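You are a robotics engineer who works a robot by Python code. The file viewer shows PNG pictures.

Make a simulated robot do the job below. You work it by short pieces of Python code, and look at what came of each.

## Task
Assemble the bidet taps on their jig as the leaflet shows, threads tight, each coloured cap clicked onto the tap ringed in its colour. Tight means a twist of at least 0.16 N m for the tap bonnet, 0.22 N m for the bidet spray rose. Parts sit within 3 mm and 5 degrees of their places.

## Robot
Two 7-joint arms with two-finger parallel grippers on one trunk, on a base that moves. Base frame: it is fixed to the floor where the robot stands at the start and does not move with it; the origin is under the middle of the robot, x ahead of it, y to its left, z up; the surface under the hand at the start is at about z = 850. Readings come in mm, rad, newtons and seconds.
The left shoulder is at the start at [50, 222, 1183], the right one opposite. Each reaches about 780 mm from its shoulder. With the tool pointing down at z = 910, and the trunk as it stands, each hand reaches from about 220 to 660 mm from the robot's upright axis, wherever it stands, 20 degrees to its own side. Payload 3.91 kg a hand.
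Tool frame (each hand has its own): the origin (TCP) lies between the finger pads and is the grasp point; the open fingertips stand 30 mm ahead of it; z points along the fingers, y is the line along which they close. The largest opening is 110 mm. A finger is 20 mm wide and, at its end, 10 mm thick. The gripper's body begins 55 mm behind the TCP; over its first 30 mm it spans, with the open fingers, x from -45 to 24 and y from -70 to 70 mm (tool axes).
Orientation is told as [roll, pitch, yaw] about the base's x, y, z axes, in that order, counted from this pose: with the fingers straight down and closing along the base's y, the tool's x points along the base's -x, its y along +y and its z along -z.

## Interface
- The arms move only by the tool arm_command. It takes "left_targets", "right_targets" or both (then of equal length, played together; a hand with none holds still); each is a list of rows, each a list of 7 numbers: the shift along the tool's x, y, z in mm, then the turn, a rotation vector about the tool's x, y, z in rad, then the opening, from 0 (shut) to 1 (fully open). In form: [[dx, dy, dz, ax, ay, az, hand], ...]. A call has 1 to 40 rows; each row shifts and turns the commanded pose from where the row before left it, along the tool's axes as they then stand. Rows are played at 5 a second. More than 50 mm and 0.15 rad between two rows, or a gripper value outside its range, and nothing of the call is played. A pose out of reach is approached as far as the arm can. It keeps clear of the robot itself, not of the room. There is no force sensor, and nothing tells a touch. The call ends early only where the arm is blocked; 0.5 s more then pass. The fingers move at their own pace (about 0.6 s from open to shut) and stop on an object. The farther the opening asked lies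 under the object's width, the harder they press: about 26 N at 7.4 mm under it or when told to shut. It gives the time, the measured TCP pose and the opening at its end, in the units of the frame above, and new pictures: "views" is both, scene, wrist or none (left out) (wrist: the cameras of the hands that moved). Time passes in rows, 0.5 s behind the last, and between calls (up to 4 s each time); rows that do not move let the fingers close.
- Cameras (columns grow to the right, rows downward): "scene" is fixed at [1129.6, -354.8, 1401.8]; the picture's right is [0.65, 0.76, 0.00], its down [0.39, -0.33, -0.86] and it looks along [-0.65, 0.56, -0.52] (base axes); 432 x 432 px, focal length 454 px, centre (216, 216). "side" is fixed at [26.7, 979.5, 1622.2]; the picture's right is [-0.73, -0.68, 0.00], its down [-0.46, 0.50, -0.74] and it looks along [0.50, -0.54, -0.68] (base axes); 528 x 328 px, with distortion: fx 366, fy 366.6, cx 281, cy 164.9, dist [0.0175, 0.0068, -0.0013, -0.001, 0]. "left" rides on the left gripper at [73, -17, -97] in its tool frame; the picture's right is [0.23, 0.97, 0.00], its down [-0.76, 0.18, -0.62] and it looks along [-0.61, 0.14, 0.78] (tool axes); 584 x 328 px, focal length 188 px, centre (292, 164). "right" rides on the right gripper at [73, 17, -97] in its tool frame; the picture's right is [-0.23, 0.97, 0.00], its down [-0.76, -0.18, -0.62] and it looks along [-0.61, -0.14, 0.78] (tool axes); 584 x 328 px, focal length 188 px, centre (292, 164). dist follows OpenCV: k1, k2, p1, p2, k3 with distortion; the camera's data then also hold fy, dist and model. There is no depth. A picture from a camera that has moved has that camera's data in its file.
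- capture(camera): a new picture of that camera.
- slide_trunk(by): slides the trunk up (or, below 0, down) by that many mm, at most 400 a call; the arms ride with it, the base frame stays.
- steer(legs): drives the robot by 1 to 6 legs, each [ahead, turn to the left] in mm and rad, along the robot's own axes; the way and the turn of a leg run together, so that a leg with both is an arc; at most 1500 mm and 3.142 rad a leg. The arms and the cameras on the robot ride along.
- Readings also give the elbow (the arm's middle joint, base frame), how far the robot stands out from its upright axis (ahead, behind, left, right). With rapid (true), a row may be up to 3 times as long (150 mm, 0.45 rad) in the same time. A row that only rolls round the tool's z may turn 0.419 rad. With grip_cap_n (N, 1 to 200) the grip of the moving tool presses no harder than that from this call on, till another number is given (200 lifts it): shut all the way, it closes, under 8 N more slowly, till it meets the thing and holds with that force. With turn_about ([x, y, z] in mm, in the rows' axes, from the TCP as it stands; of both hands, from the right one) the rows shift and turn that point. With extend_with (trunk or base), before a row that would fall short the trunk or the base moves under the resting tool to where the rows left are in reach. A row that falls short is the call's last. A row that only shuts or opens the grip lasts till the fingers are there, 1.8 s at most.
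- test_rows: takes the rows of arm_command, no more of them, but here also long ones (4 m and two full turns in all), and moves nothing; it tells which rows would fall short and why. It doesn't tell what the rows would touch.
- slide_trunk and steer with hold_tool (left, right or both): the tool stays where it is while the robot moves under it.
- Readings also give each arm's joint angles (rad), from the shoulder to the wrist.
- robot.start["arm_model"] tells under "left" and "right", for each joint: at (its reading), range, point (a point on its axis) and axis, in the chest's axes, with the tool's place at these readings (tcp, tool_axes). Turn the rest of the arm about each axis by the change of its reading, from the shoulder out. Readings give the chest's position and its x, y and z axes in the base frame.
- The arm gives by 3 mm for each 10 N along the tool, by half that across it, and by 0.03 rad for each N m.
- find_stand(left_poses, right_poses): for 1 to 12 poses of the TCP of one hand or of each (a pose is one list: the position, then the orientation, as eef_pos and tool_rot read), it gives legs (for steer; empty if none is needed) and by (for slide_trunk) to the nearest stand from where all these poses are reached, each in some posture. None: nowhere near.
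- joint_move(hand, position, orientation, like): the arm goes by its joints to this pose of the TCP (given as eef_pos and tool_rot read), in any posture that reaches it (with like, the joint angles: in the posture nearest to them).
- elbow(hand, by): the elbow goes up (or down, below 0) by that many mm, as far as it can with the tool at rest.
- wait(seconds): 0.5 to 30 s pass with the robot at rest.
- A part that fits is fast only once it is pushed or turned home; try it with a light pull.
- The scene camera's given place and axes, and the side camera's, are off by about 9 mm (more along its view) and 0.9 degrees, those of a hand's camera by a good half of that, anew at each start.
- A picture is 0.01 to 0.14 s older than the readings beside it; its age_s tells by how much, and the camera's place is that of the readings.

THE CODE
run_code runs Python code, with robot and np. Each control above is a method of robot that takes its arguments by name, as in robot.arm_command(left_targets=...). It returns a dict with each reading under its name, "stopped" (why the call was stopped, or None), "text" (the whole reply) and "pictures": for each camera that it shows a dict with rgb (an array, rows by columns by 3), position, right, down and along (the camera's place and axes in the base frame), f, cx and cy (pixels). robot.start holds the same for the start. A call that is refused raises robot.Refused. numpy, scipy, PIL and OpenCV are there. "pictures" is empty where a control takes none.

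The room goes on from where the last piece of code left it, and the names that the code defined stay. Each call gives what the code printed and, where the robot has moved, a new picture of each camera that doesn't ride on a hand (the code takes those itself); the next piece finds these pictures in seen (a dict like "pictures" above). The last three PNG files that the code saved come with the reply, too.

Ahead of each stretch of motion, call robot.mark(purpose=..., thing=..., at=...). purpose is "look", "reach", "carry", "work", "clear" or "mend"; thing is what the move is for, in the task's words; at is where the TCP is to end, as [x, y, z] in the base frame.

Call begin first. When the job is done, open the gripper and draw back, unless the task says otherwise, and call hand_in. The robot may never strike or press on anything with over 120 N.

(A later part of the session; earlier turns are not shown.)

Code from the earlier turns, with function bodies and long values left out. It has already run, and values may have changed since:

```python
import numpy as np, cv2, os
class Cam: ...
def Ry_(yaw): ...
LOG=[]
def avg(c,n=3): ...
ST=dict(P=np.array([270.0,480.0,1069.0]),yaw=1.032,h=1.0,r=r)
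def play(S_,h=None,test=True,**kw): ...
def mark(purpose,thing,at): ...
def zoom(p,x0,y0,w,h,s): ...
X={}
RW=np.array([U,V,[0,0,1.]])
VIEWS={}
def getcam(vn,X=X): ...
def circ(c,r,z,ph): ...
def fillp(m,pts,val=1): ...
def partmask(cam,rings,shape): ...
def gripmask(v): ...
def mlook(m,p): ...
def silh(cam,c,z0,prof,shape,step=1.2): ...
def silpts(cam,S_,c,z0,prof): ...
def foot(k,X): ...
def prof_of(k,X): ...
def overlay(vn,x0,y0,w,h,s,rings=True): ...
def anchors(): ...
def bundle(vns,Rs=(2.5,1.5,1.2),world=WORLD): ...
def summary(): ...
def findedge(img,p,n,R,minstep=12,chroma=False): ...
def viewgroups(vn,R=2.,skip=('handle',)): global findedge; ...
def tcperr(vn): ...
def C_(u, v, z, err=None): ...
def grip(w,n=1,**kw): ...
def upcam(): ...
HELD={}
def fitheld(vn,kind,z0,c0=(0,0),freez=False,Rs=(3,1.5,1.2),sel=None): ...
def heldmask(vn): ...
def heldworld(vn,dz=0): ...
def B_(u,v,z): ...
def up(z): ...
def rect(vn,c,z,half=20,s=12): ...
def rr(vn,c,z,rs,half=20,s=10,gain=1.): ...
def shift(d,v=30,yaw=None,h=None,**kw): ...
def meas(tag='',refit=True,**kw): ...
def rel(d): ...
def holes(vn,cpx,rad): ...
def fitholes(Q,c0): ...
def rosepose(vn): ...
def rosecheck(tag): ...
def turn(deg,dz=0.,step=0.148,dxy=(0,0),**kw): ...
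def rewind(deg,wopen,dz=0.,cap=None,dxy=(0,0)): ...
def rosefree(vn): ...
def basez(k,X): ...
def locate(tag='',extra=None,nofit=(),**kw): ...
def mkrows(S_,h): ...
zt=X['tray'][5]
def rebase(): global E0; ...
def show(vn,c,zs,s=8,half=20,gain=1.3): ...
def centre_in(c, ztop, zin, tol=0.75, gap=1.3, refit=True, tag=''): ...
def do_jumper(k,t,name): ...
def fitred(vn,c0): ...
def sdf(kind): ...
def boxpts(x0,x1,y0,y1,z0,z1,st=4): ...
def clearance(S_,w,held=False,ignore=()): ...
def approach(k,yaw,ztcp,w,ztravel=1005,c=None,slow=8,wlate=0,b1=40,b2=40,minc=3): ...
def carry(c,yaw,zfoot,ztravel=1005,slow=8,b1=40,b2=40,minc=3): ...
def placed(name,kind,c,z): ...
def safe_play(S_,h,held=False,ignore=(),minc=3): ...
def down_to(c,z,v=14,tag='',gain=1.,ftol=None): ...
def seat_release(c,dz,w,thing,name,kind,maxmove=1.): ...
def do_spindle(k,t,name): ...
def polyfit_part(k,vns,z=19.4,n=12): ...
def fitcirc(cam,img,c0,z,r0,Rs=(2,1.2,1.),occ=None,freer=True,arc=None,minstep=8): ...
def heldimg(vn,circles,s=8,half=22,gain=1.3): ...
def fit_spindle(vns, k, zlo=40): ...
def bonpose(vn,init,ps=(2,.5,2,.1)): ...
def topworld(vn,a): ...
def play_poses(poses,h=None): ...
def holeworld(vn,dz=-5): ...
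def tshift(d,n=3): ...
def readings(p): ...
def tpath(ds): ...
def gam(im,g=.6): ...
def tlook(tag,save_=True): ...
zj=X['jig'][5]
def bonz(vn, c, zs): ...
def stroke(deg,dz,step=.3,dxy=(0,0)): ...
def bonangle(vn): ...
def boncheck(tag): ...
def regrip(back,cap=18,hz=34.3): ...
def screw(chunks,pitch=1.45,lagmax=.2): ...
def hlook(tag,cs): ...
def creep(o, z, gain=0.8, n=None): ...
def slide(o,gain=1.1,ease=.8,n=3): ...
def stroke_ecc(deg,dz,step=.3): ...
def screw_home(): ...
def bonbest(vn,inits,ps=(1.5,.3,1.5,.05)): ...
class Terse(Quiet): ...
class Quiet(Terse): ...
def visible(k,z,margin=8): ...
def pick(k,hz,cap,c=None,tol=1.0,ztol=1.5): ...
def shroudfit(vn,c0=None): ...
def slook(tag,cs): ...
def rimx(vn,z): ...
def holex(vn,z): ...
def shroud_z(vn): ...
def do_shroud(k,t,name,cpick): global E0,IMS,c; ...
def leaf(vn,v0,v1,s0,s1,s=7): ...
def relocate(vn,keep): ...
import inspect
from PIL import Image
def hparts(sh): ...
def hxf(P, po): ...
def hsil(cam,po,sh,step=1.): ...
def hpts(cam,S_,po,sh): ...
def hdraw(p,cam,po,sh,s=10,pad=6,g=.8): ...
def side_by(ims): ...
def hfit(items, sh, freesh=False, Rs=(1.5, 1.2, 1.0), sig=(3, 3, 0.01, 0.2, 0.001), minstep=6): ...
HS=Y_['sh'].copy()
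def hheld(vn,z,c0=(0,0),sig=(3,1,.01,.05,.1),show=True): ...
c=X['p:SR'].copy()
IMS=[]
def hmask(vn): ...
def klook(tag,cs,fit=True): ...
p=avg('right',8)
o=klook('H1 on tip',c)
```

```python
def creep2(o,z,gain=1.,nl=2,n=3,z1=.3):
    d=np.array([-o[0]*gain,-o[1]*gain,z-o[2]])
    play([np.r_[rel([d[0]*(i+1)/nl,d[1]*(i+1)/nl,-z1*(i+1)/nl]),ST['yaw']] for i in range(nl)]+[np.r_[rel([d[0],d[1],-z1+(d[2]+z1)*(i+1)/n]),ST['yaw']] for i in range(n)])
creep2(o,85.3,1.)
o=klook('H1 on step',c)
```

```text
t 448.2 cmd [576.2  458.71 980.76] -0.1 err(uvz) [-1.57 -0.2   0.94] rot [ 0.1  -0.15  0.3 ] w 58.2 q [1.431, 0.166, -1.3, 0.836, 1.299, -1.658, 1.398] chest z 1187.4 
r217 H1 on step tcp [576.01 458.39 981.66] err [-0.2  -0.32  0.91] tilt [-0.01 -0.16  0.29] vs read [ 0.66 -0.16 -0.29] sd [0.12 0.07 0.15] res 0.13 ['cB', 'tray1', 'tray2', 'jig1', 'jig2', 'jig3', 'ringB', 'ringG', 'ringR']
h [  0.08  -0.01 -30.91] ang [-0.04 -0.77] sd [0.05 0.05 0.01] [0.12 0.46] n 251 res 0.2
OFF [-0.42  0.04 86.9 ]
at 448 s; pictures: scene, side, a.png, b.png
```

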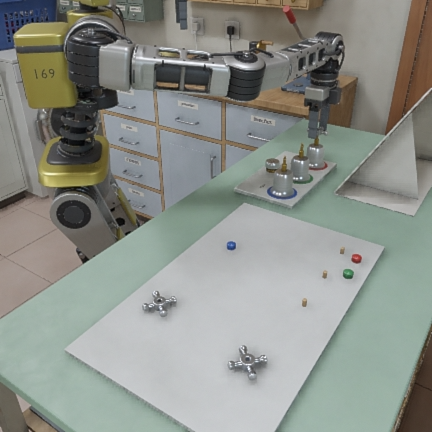

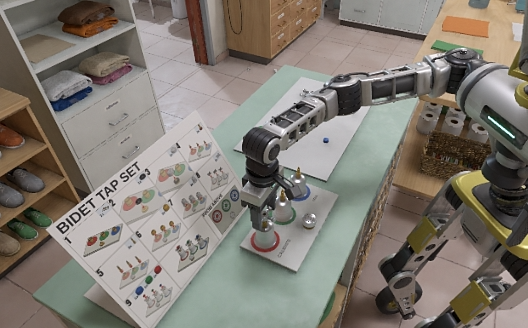

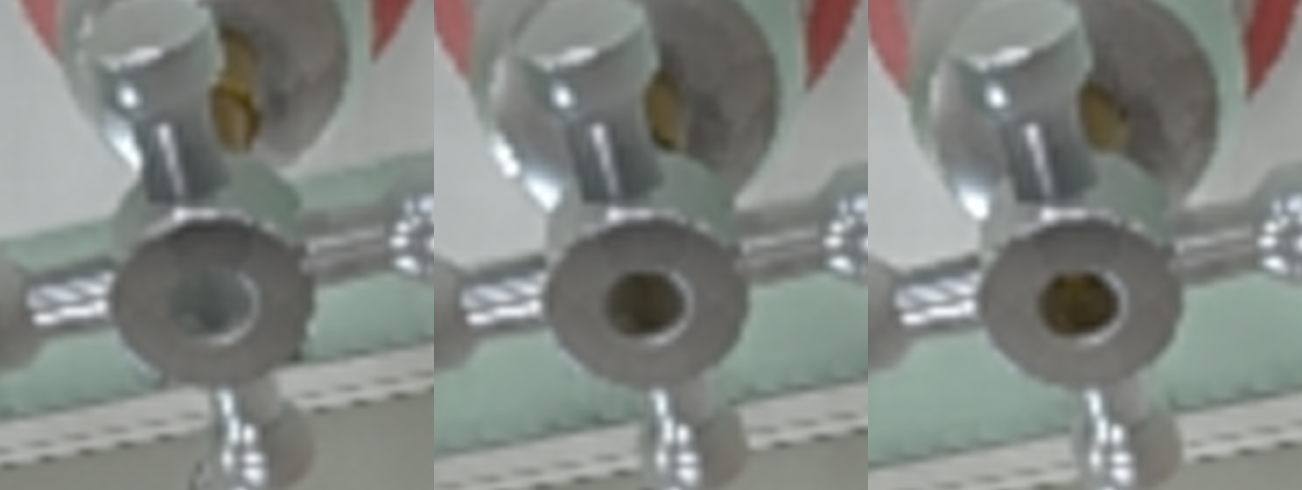

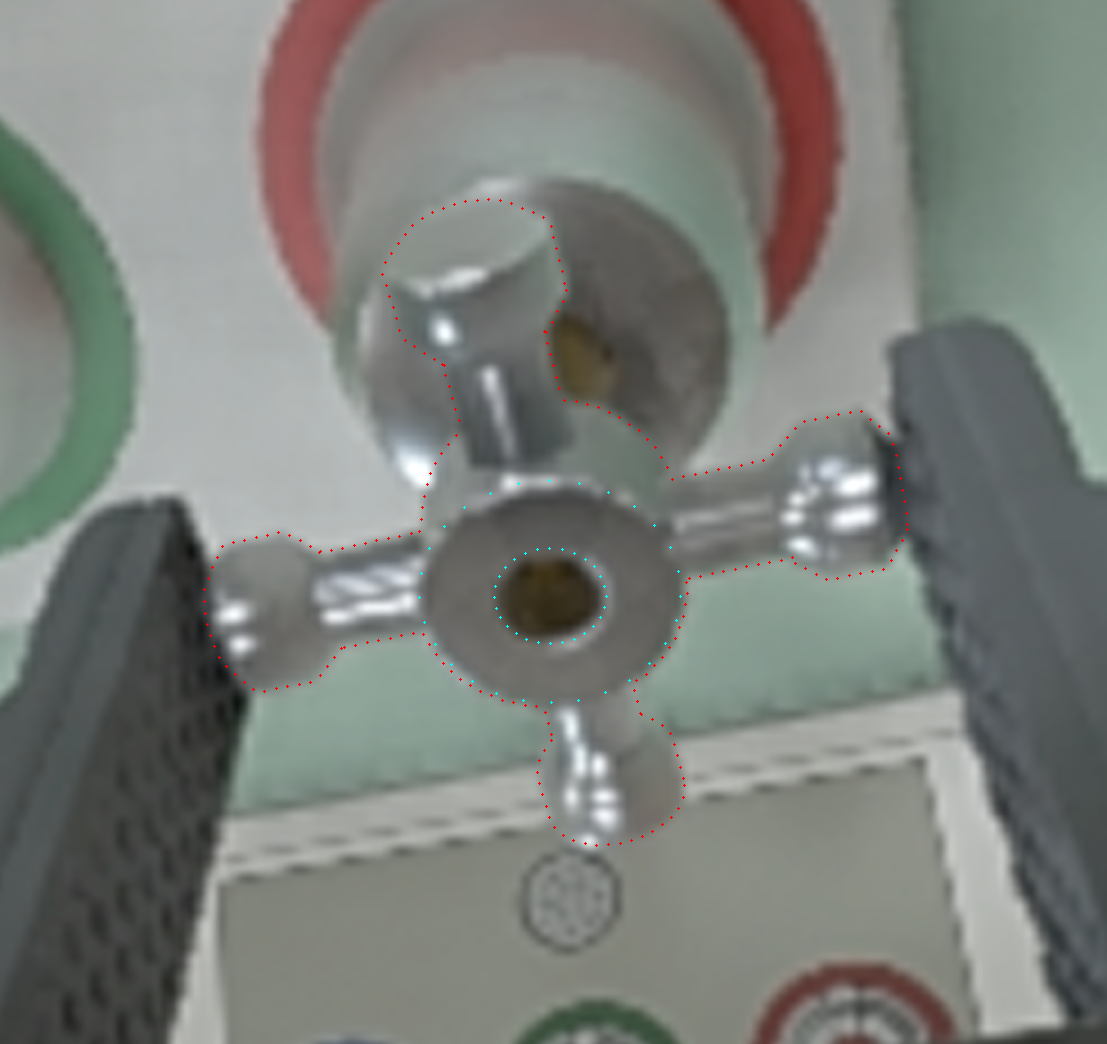

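```python
creep2(o,o[2]-2.8,.7,nl=1,n=2,z1=.6)
o=klook('H1 sliding',c)
```

```text
t 449.2 cmd [576.5  458.69 977.96] -0.1 err(uvz) [-0.97 -0.32  0.54] rot [ 0.1  -0.15  0.3 ] w 58.2 q [1.426, 0.166, -1.3, 0.833, 1.295, -1.653, 1.396] chest z 1187.4 
r218 H1 sliding tcp [576.33 458.53 978.68] err [-0.16 -0.16  0.73] tilt [-0.03 -0.14  0.28] vs read [0.22 0.16 0.13] sd [0.12 0.07 0.15] res 0.13 ['cB', 'tray1', 'tray2', 'jig0', 'jig1', 'jig2', 'jig3', 'ringB', 'ringG', 'ringR']
h [  0.07  -0.03 -30.91] ang [-0.08 -1.19] sd [0.05 0.05 0.01] [0.12 0.48] n 250 res 0.22
OFF [-0.1   0.17 83.92]
at 449 s; pictures: scene, side, a.png, b.png
```

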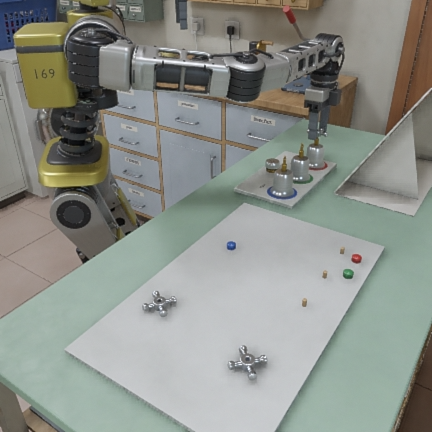

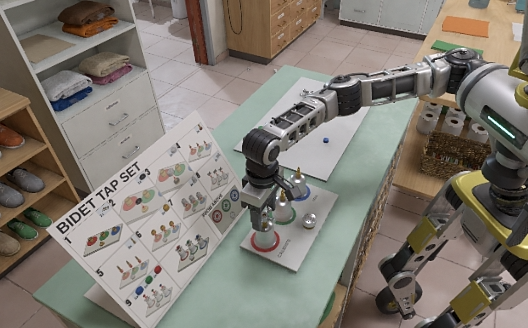

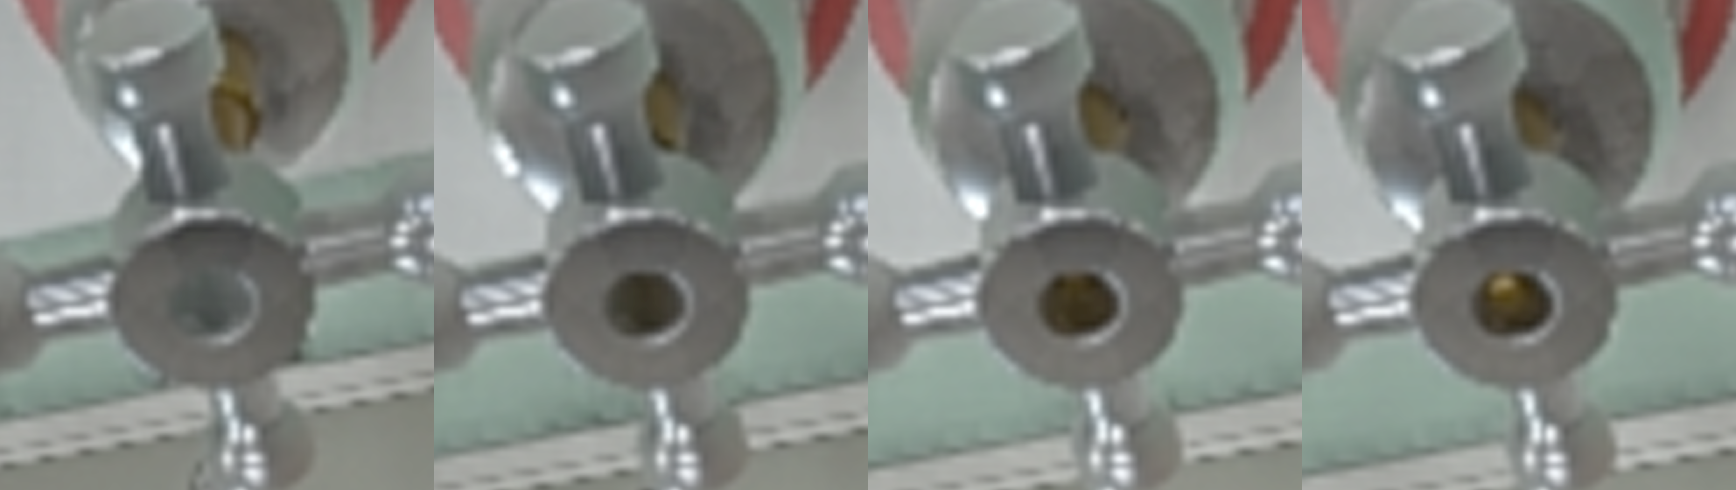

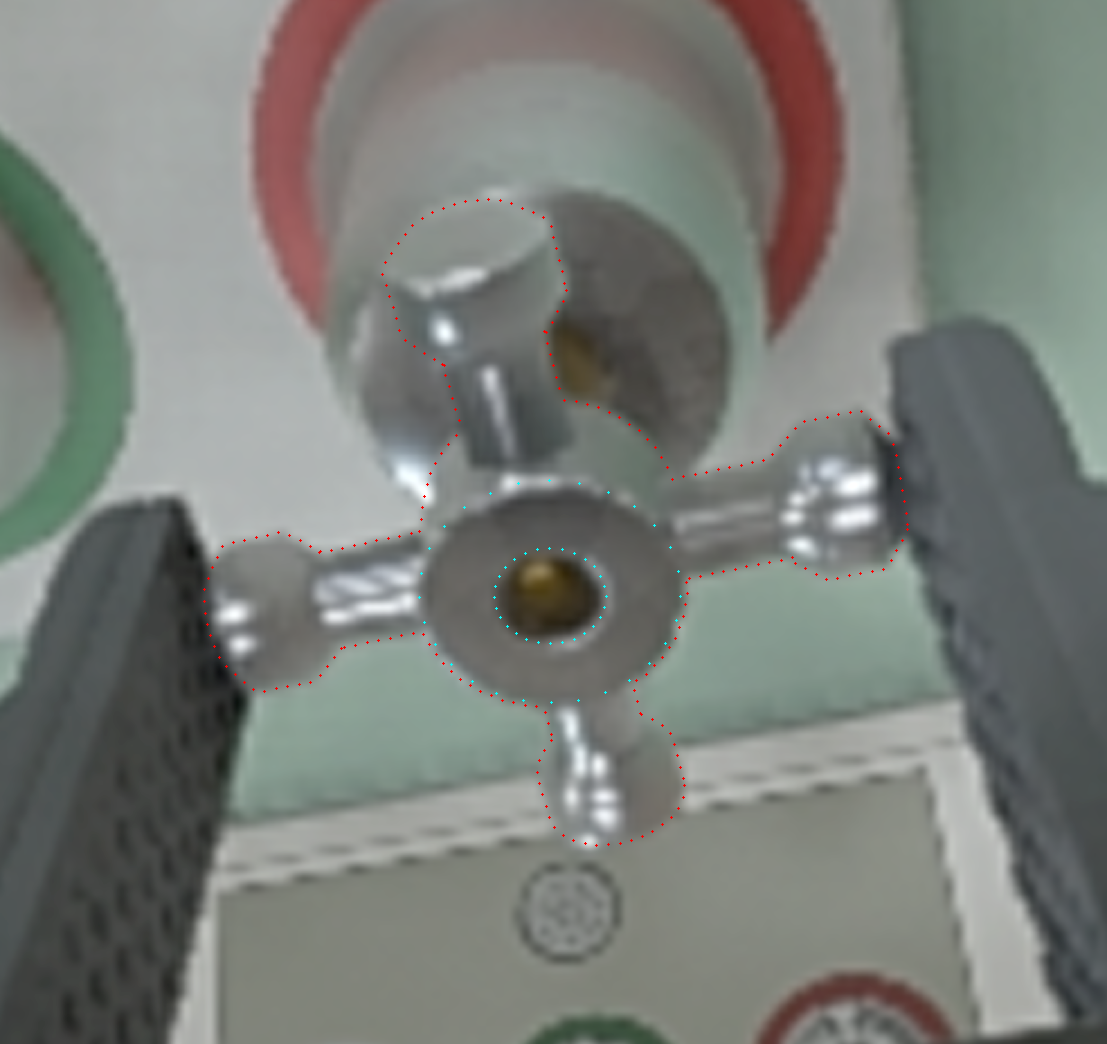

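```python
creep(o,71.5,.5)
o=klook('H1 seat',c)
```

```text
t 450.5 cmd [576.55 458.6  965.53] -0.1 err(uvz) [-2.15  0.18  3.67] rot [ 0.16 -0.13  0.36] w 58.2 q [1.408, 0.166, -1.302, 0.834, 1.286, -1.637, 1.396] chest z 1187.5 
r219 H1 seat tcp [575.54 458.26 969.33] err [-1.01 -0.34  3.8 ] tilt [ 0.05 -0.15  0.3 ] vs read [ 0.53 -0.02  0.42] sd [0.11 0.06 0.15] res 0.12 ['cB', 'tray1', 'tray2', 'jig0', 'jig1', 'jig2', 'jig3', 'ringB', 'ringG', 'ringR']
h [ -0.01  -0.   -30.91] ang [ 0.03 -0.86] sd [0.05 0.05 0.01] [0.13 0.45] n 244 res 0.22
OFF [-0.89 -0.06 74.57]
at 451 s; pictures: scene, side, a.png, b.png
```

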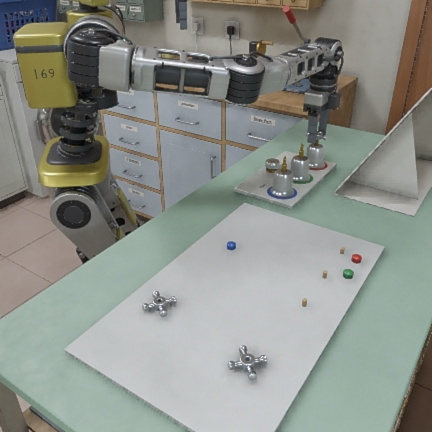

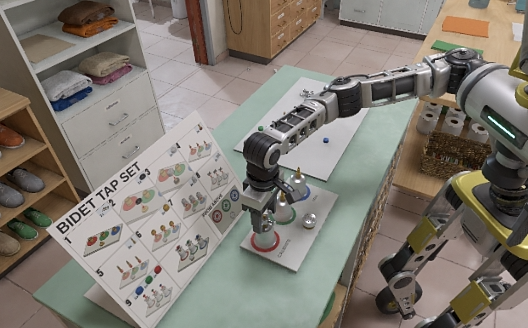

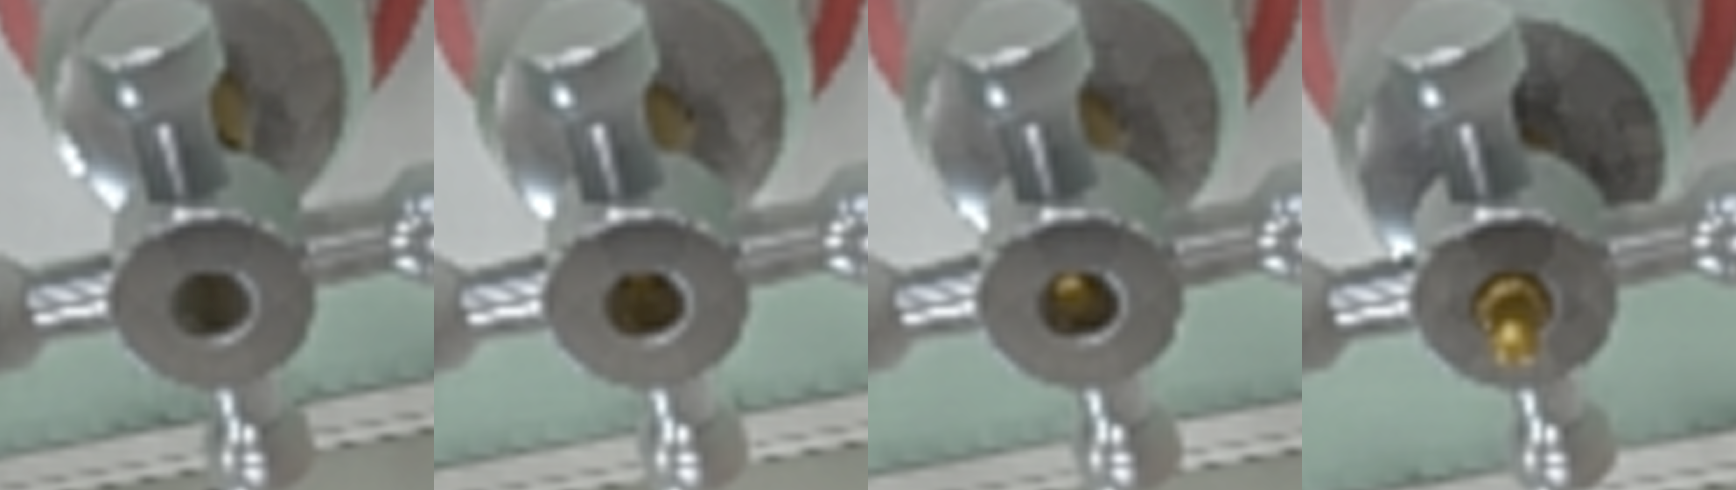

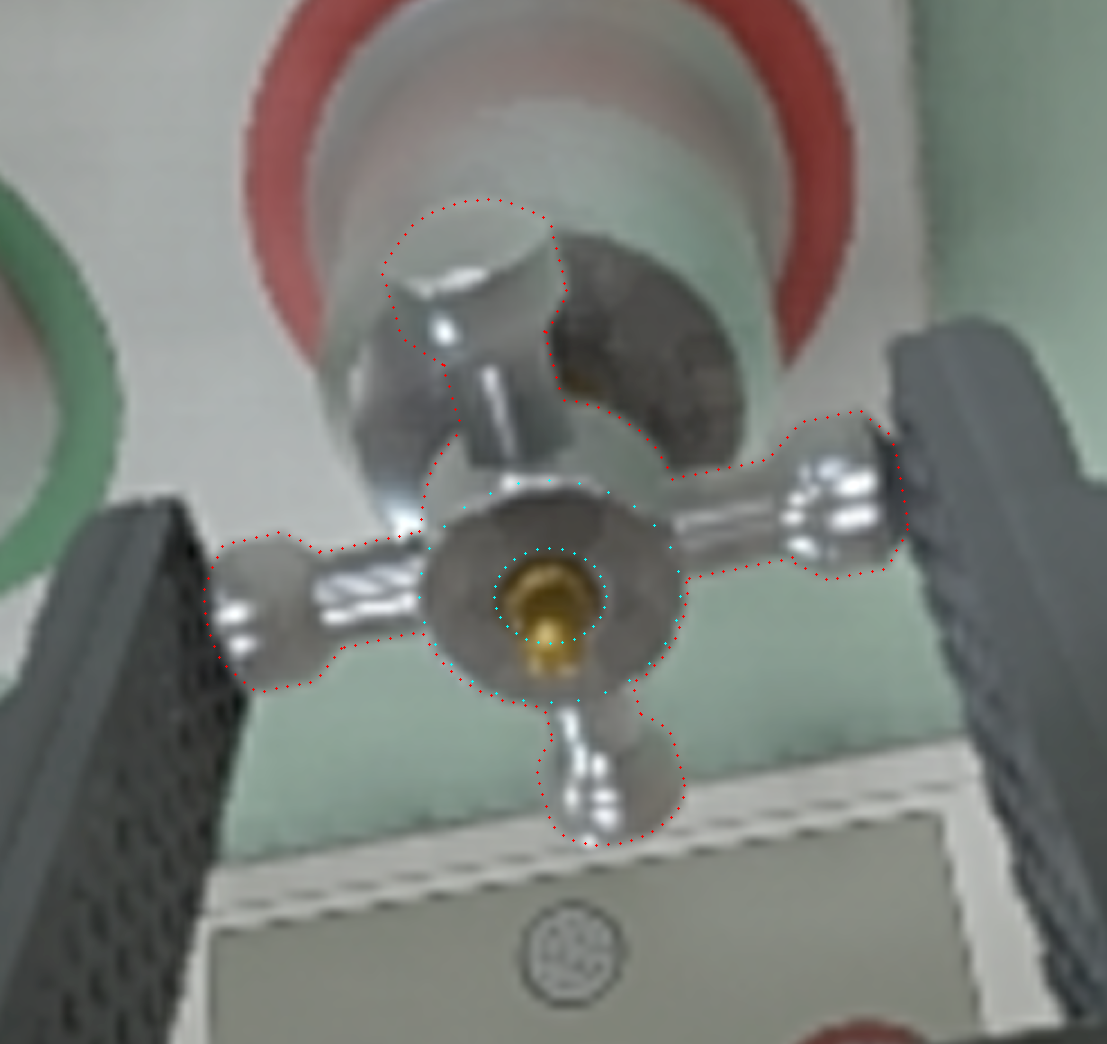

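```python
mark('work','cross handle',B_(*c,zj+74+31))
play([np.r_[rel([.3*f,0,-3.3*f]),ST['yaw']] for f in(.5,1)])
o=klook('H1 pressed',c)
```

```text
t 451.2 cmd [576.85 458.6  962.23] -0.1 err(uvz) [-2.44 -0.13  6.87] rot [ 0.42 -0.24  0.3 ] w 58.2 q [1.407, 0.168, -1.3, 0.838, 1.285, -1.634, 1.396] chest z 1186.9 
r220 H1 pressed tcp [575.5  457.98 969.21] err [-1.35 -0.62  6.97] tilt [ 0.25 -0.23  0.35] vs read [ 0.69 -0.4   0.18] sd [0.11 0.07 0.15] res 0.12 ['cB', 'tray1', 'tray2', 'jig0', 'jig1', 'jig2', 'jig3', 'ringB', 'ringG', 'ringR']
h [ -0.01   0.   -30.91] ang [ 0.06 -0.79] sd [0.05 0.05 0.01] [0.13 0.45] n 243 res 0.21
OFF [-0.89 -0.23 74.45]
at 451 s; pictures: scene, side, a.png, b.png
```

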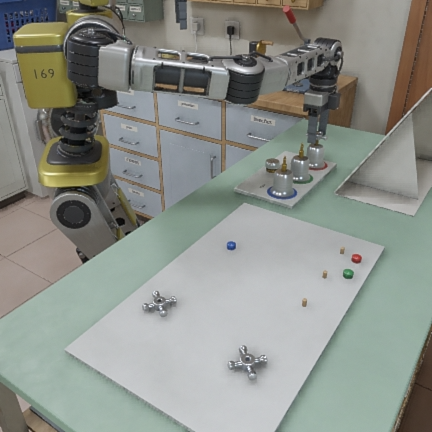

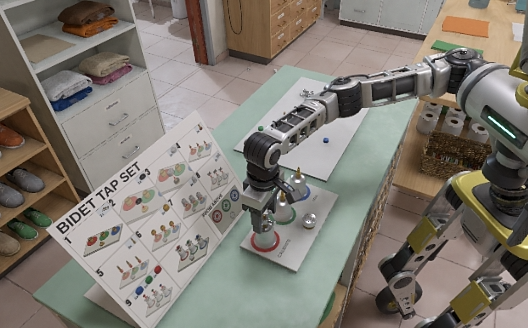

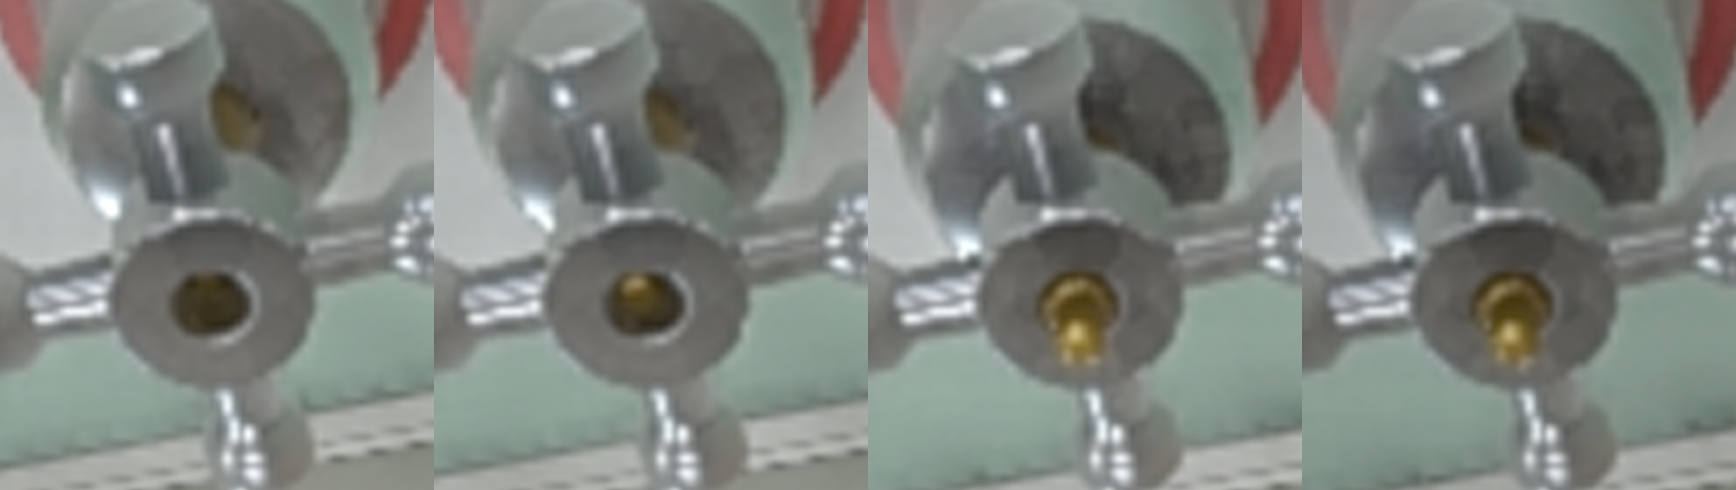

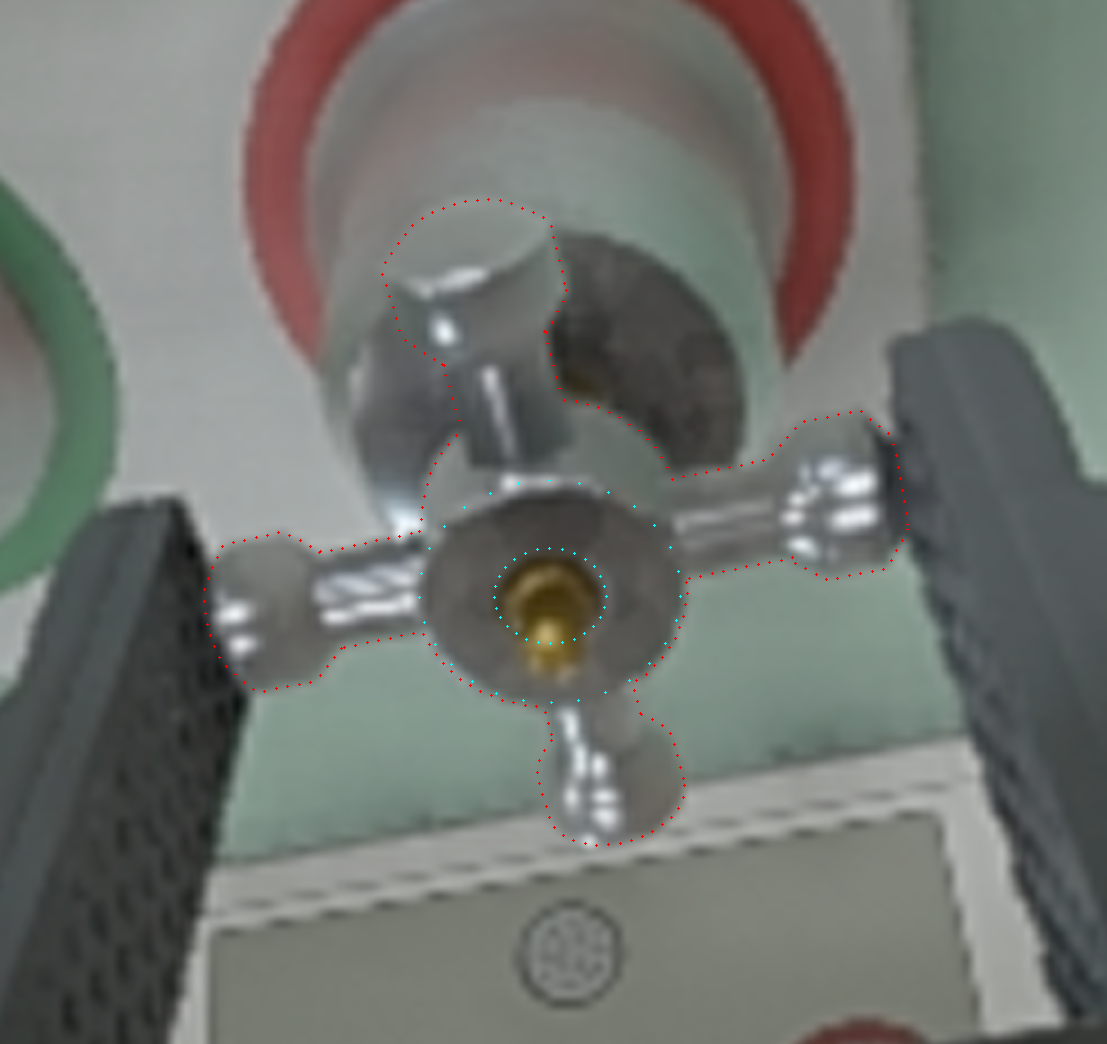

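```python
def release_handle(push,w=72):
    mark('clear','cross handle',B_(*(RW@ST['P'])[:2],ST['P'][2]+push))
    P1=rel([0,0,push]);y=ST['yaw']
    play([np.r_[rel([0,0,push*.6]),y],np.r_[P1,y],np.r_[P1,y]],[0,0,w/110],test=False)
release_handle(6.3)
placed('HR','handle',c,74.3)
vn=locate('HR released')
cam=getcam(vn);Y_=hfit(([(cam,VIEWS[vn]['img'],gripmask(VIEWS[vn]),'h')],dict(h=np.r_[c,zj+74.4,0,0])),HS,Rs=(2,1.5,1.2),sig=(2,2,.01,.1,.1))
Image.fromarray(hdraw(LOG[-1],cam,Y_['h'],HS,9,22)).save('b.png')
rebase()
mark('reach','cross handle',B_(*X['p:H2'],zt+31))
approach('H2',-35.5,zt+31+15,72,ztravel=1015,b1=30)
vn=locate('H2 hover')
def hontray(vn,k,ang):
    cam=getcam(vn);v=VIEWS[vn];Y_=hfit(([(cam,v['img'],gripmask(v),'h')],dict(h=np.r_[X['p:'+k],zt,np.radians(ang),0])),HS,Rs=(2,1.5,1.2))
    Image.fromarray(hdraw(LOG[-1],cam,Y_['h'],HS,9,14)).save('a.png');return Y_['h']
po=hontray(vn,'H2',54.5)
Image.fromarray(gam(zoom(LOG[-1],0,0,584,328,2),.8)).save('c.png')
```

```text
t 452.2 cmd [576.85 458.6  968.53] -0.1 err(uvz) [-0.06 -0.9   0.47] rot [ 0.17  0.05 -0.04] w 72.0 q [1.426, 0.173, -1.342, 0.833, 1.328, -1.621, 1.4] chest z 1186.7 
r221 HR released tcp [577.03 457.4  969.18] err [ 0.18 -1.2   0.65] tilt [0.11 0.09 0.06] vs read [ 0.74 -0.23  0.17] sd [0.11 0.07 0.15] res 0.14 ['cB', 'tray1', 'tray2', 'jig0', 'jig1', 'jig2', 'jig3', 'ringB', 'ringG', 'ringR']
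h [576.36 457.94 938.25] ang [-0.01 -0.9 ] sd [0.05 0.04 0.01] [0.12 0.46] n 292 res 0.24
clear {'HR': 7.4, 'H2': 9.1}
t 457.2 cmd [ 584.4  -203.9   903.79] -35.5 err(uvz) [-1.25  0.88 -0.39] rot [-0.23  0.02  0.06] w 72.0 q [1.312, 2.176, -1.801, 1.862, 1.588, -1.108, 1.045] chest z 1189.2 
r222 H2 hover tcp [ 584.04 -202.98  904.18] err [-0.36  0.92  0.39] tilt [-0.19  0.11 -0.  ] vs read [-0.17  0.37 -0.44] sd [0.1  0.58 0.28] res 0.08 ['tray0', 'tray1', 'tray2']
h [ 584.33 -203.23  857.79] ang [54.53 -0.  ] sd [0.05 0.06 0.01] [0.14 0.06] n 248 res 0.29
at 457 s; pictures: scene, side, b.png, a.png, c.png
```

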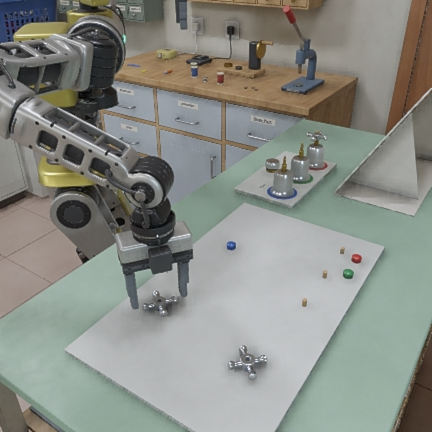

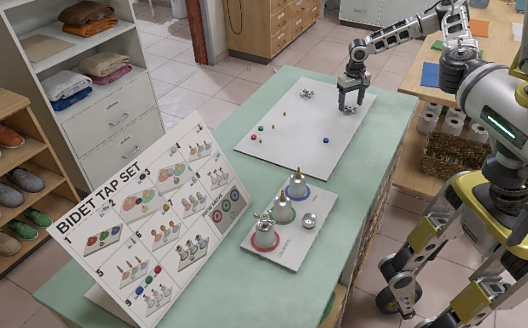

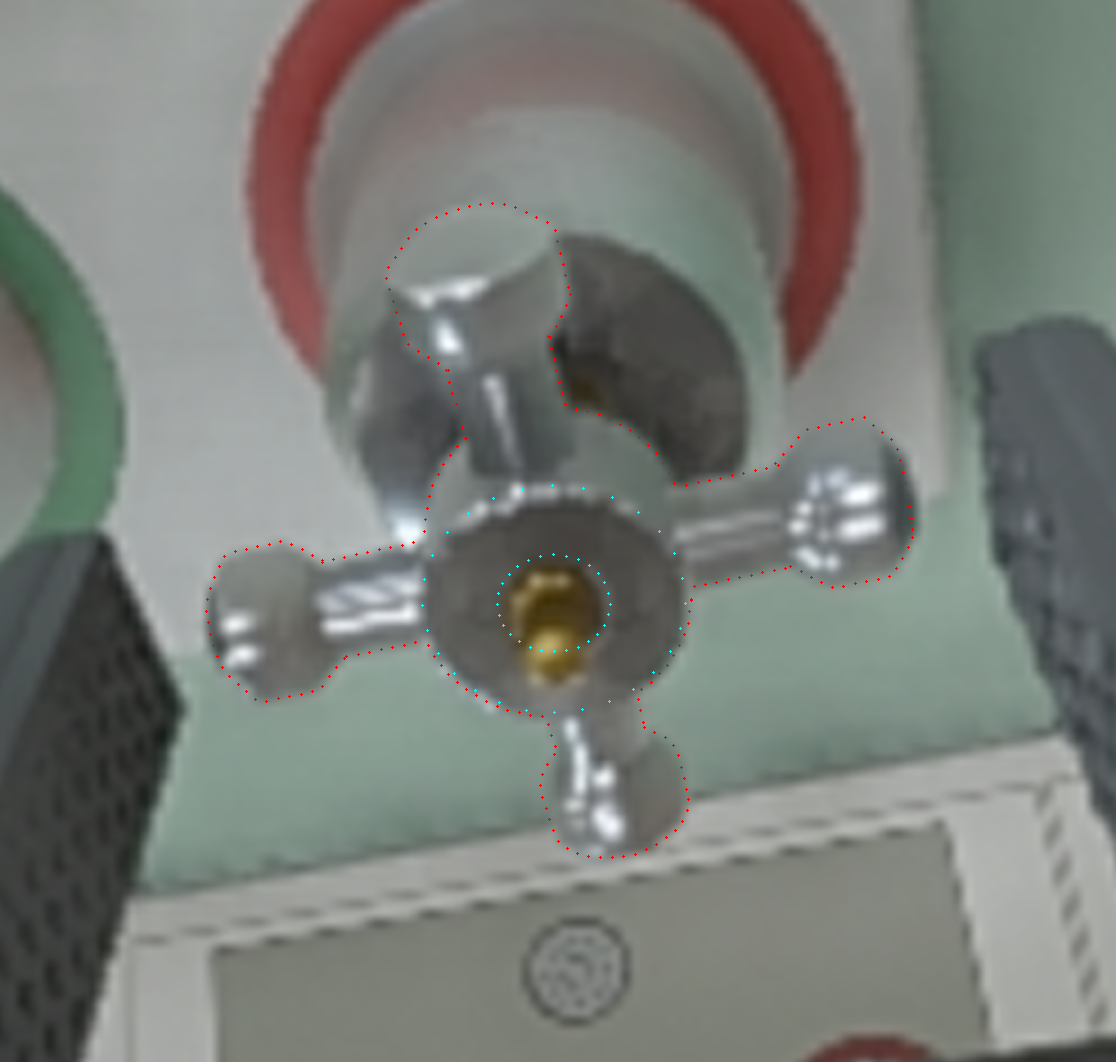

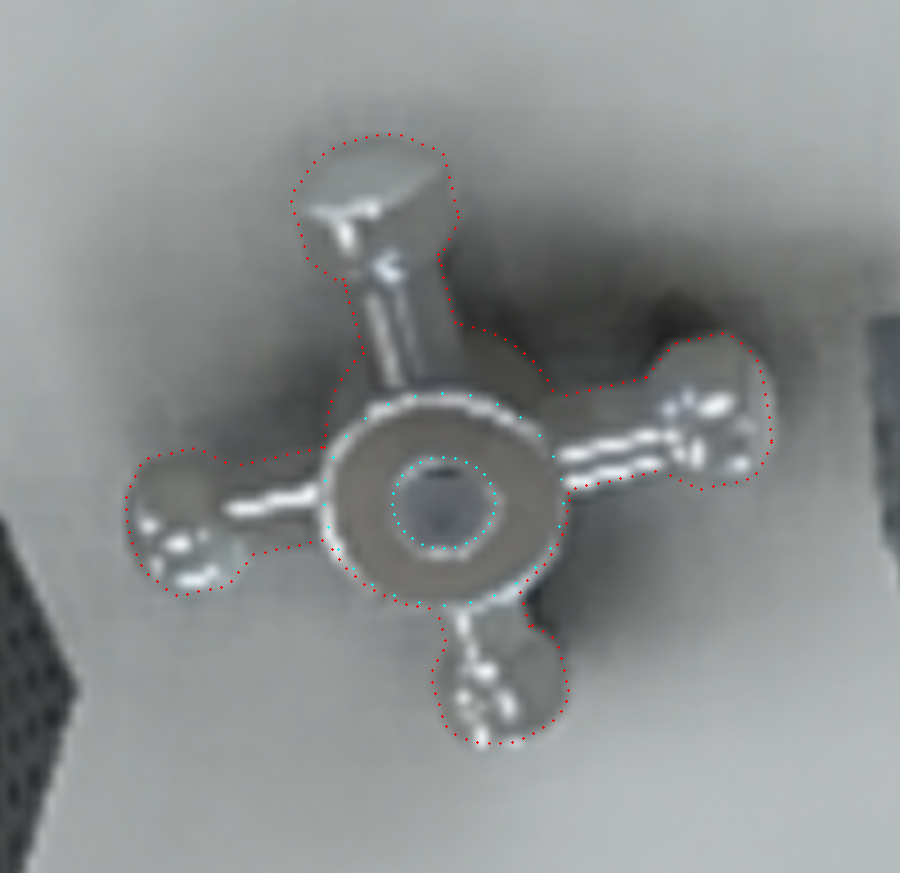

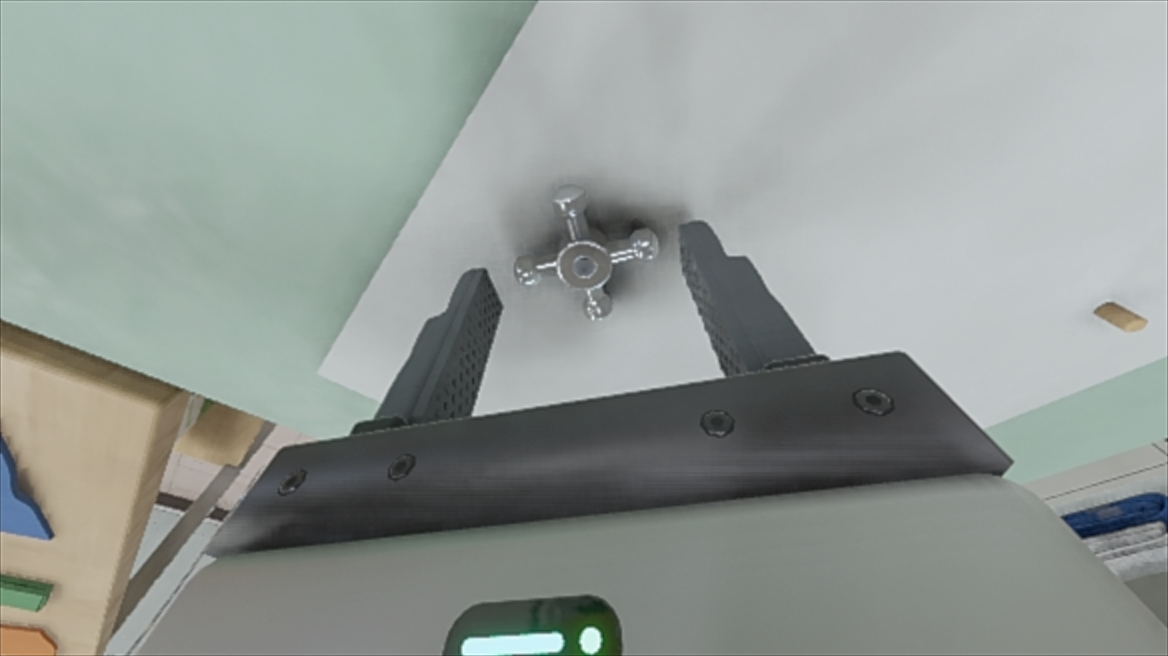

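```python
X['p:H2']=po[:2]+RW[:2,:2]@Ry_(ST['yaw'])[:2,:2]@np.array([.2,0])
vn=pick('H2',1.3,26)
po=hheld(vn,HELD['z']);print(HELD)
assert abs(po[0])<2 and abs(po[3])<.03 and 56<ST['r']['right_width']<60
HELD['c']=np.array([po[0]+.1,0.])
c=X['p:SG']+[0,-.1];IMS=[]
mark('carry','cross handle',B_(*c,zj+74+31))
carry(c,-.1,zj+95.4+8,ztravel=1020,b1=60,b2=16)
o=klook('H2 over green',c)
```

```text
OFF [-0.13  0.14 15.09]
t 458.1 cmd [ 584.48 -203.98  888.7 ] -35.5 err(uvz) [-0.58  0.65 -0.6 ] rot [-0.09  0.09  0.23] w 72.0 q [1.312, 2.154, -1.85, 1.847, 1.576, -1.059, 1.052] chest z 1189.2 
r223 H2 down tcp [ 584.07 -203.25  889.28] err [-0.4   0.73  0.59] tilt [-0.13  0.04  0.03] vs read [-0.09  0.15  0.21] sd [0.08 0.6  0.27] res 0.07 ['tray0', 'tray1', 'tray2']
OFF [-0.1  -0.14  0.19]
t 459.1 cmd [ 584.48 -203.98  888.7 ] -35.5 err(uvz) [-0.7   0.58 -0.6 ] rot [-0.09  0.09  0.23] w 58.2 q [1.312, 2.154, -1.85, 1.847, 1.576, -1.059, 1.052] chest z 1189.2 
r224 H2 gripped tcp [ 583.96 -203.24  889.34] err [-0.52  0.75  0.64] tilt [-0.13  0.04  0.03] vs read [-0.14  0.15  0.27] sd [0.08 0.6  0.27] res 0.06 ['tray0', 'tray1', 'tray2']
h [  0.6    0.04 -31.55] ang [ 0.   -0.72] sd [0.05 0.05 0.01] [0.13 0.43] n 231 res 0.23
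{'kind': 'handle', 'c': array([0., 0.]), 'z': np.float64(-31.546956658435192)}
clear {}
t 463.7 cmd [575.6  363.32 998.8 ] -0.1 err(uvz) [-1.51  1.21 -2.9 ] rot [-0.25  0.05  0.13] w 0.0 q [1.379, 0.531, -1.258, 1.386, 1.368, -1.751, 1.574] chest z 1185.6 
r225 H2 over green tcp [574.85 364.71 996.81] err [-0.75  1.39 -1.99] tilt [-0.17  0.07  0.09] vs read [ 0.61  0.28 -0.14] sd [0.13 0.08 0.11] res 0.1 ['cB', 'tray1', 'tray2', 'jig1', 'jig2', 'jig3', 'ringB', 'ringG', 'ringR']
h [  0.55  -0.33 -31.55] ang [-0.47  7.09] sd [0.12 0.16 0.01] [0.29 1.04] n 53 res 0.3
OFF [ -0.79   1.3  101.41]
at 464 s; pictures: scene, side, a.png, b.png
```

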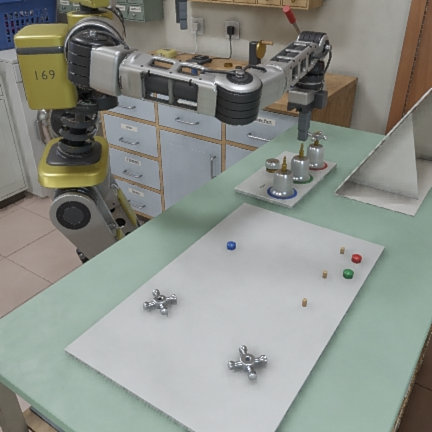

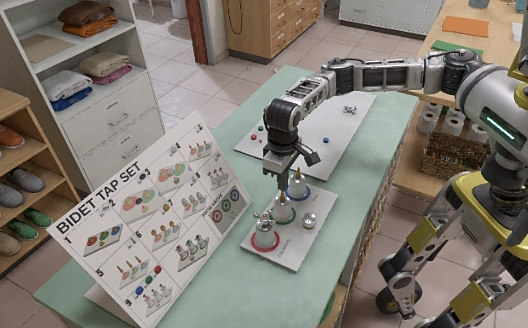

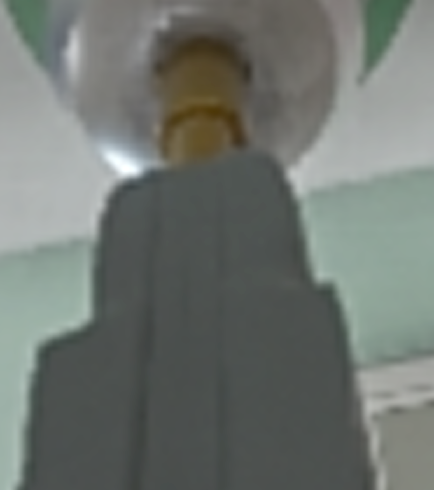

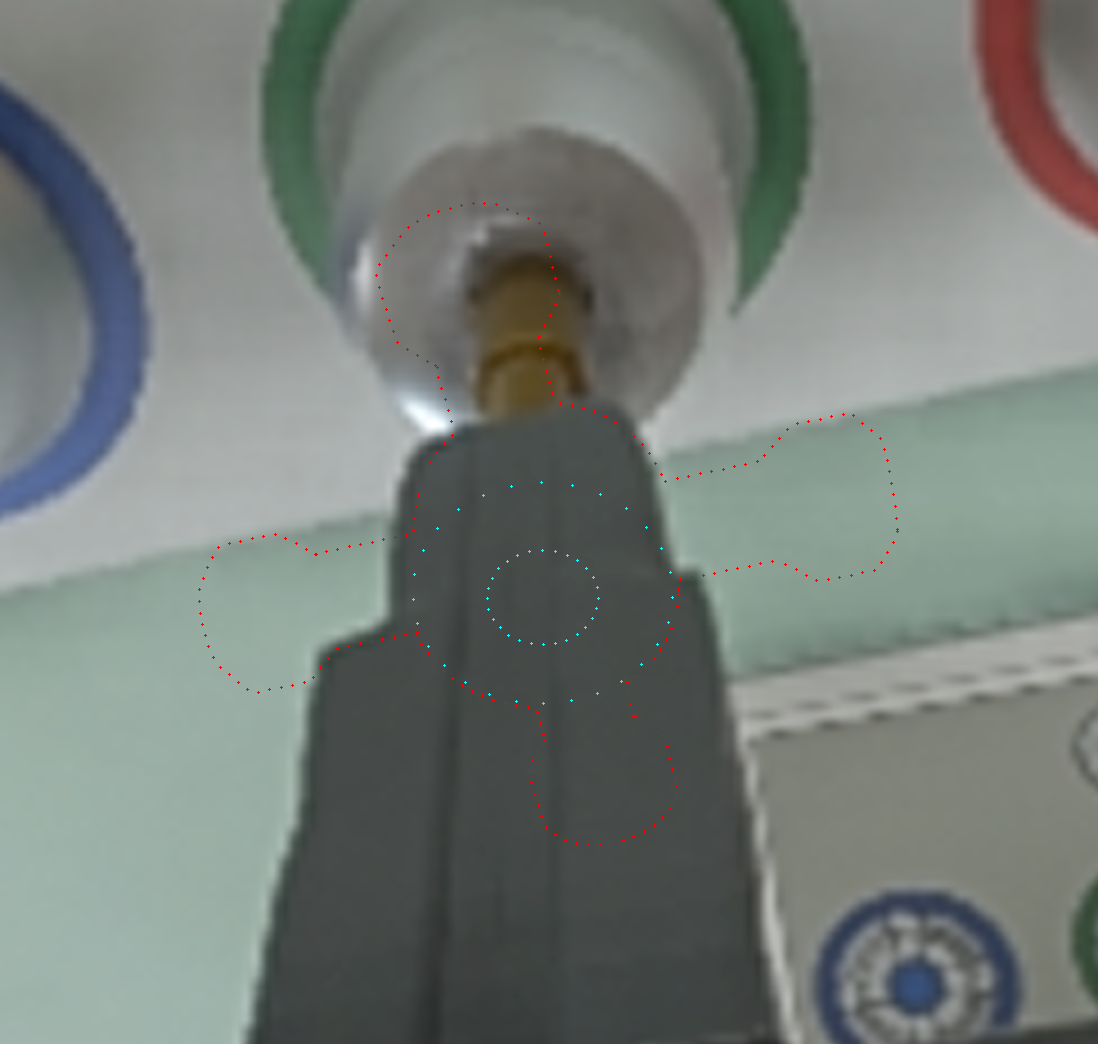

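```python
sc=avg('scene',10);sd=avg('side',10)
print([k for k,v in VIEWS.items() if not v['hand']])
for k,v in VIEWS.items():
    if not v['hand']: print(k,v['p']['rgb'].shape)
Image.fromarray(side_by([gam(zoom(sc,130,275,60,50,12),.8),gam(zoom(sd,330,92,40,35,17),.8)])).save('a.png')
Image.fromarray(side_by([gam(zoom(VIEWS['r224']['p'],225,100,130,80,6),.7),gam(zoom(VIEWS['r214']['p'],225,100,130,80,6),.7)])).save('b.png')
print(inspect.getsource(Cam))
```

```text
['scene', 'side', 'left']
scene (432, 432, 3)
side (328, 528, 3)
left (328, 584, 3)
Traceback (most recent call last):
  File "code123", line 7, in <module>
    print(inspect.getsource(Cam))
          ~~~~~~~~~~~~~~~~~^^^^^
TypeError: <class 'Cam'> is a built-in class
at 464 s; pictures: a.png, b.png
```

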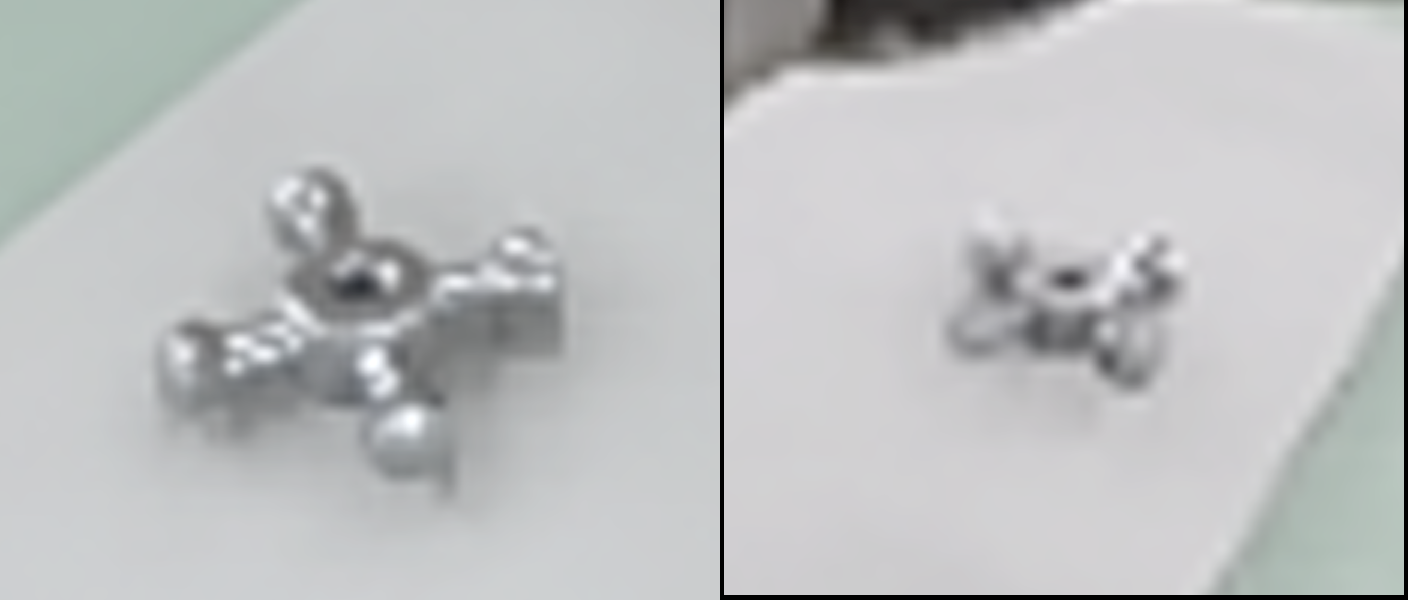

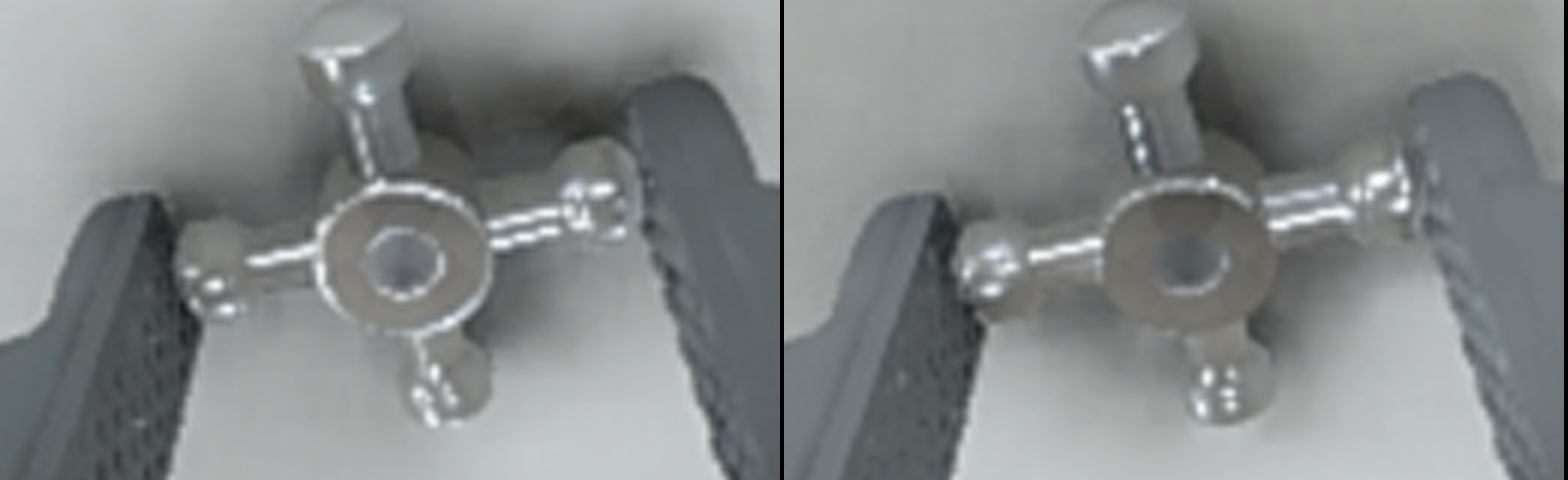

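```python
cs_,cd_=getcam('scene'),getcam('side')
old=hfit(([(cs_,VIEWS['scene']['img'],None,'h')],dict(h=np.r_[584.4,-203.6,zt,np.radians(54.5),0])),HS,Rs=(2,1.5,1.2))['h']
best=None
for du in(-4,0):
  for dv in(4,8):
    Y_=hfit(([(cs_,sc['rgbf'],None,'h')],dict(h=np.r_[584.4+du,-203.6+dv,zt,np.radians(60),0])),HS,Rs=(3,2,1.5,1.2,1.),sig=(10,10,.01,.3,.001))
Image.fromarray(side_by([hdraw(sc,cs_,Y_['h'],HS,14),hdraw(sd,cd_,Y_['h'],HS,18),hdraw(VIEWS['scene']['p'],cs_,old,HS,12)])).save('a.png')
```

```text
h [ 583.99 -203.95  857.79] ang [54.9  0. ] sd [0.21 0.2  0.01] [0.47 0.06] n 103 res 0.25
h [ 581.61 -200.04  857.79] ang [56.1  0. ] sd [0.22 0.19 0.01] [0.48 0.06] n 104 res 0.25
h [ 582.   -196.82  857.79] ang [63.01 -0.  ] sd [0.26 0.26 0.01] [0.51 0.06] n 85 res 0.37
h [ 581.99 -200.02  857.79] ang [55.97  0.  ] sd [0.23 0.2  0.01] [0.5  0.06] n 102 res 0.32
h [ 585.67 -196.78  857.79] ang [57.37  0.  ] sd [0.29 0.27 0.01] [0.58 0.06] n 68 res 0.37
at 464 s; pictures: a.png
```

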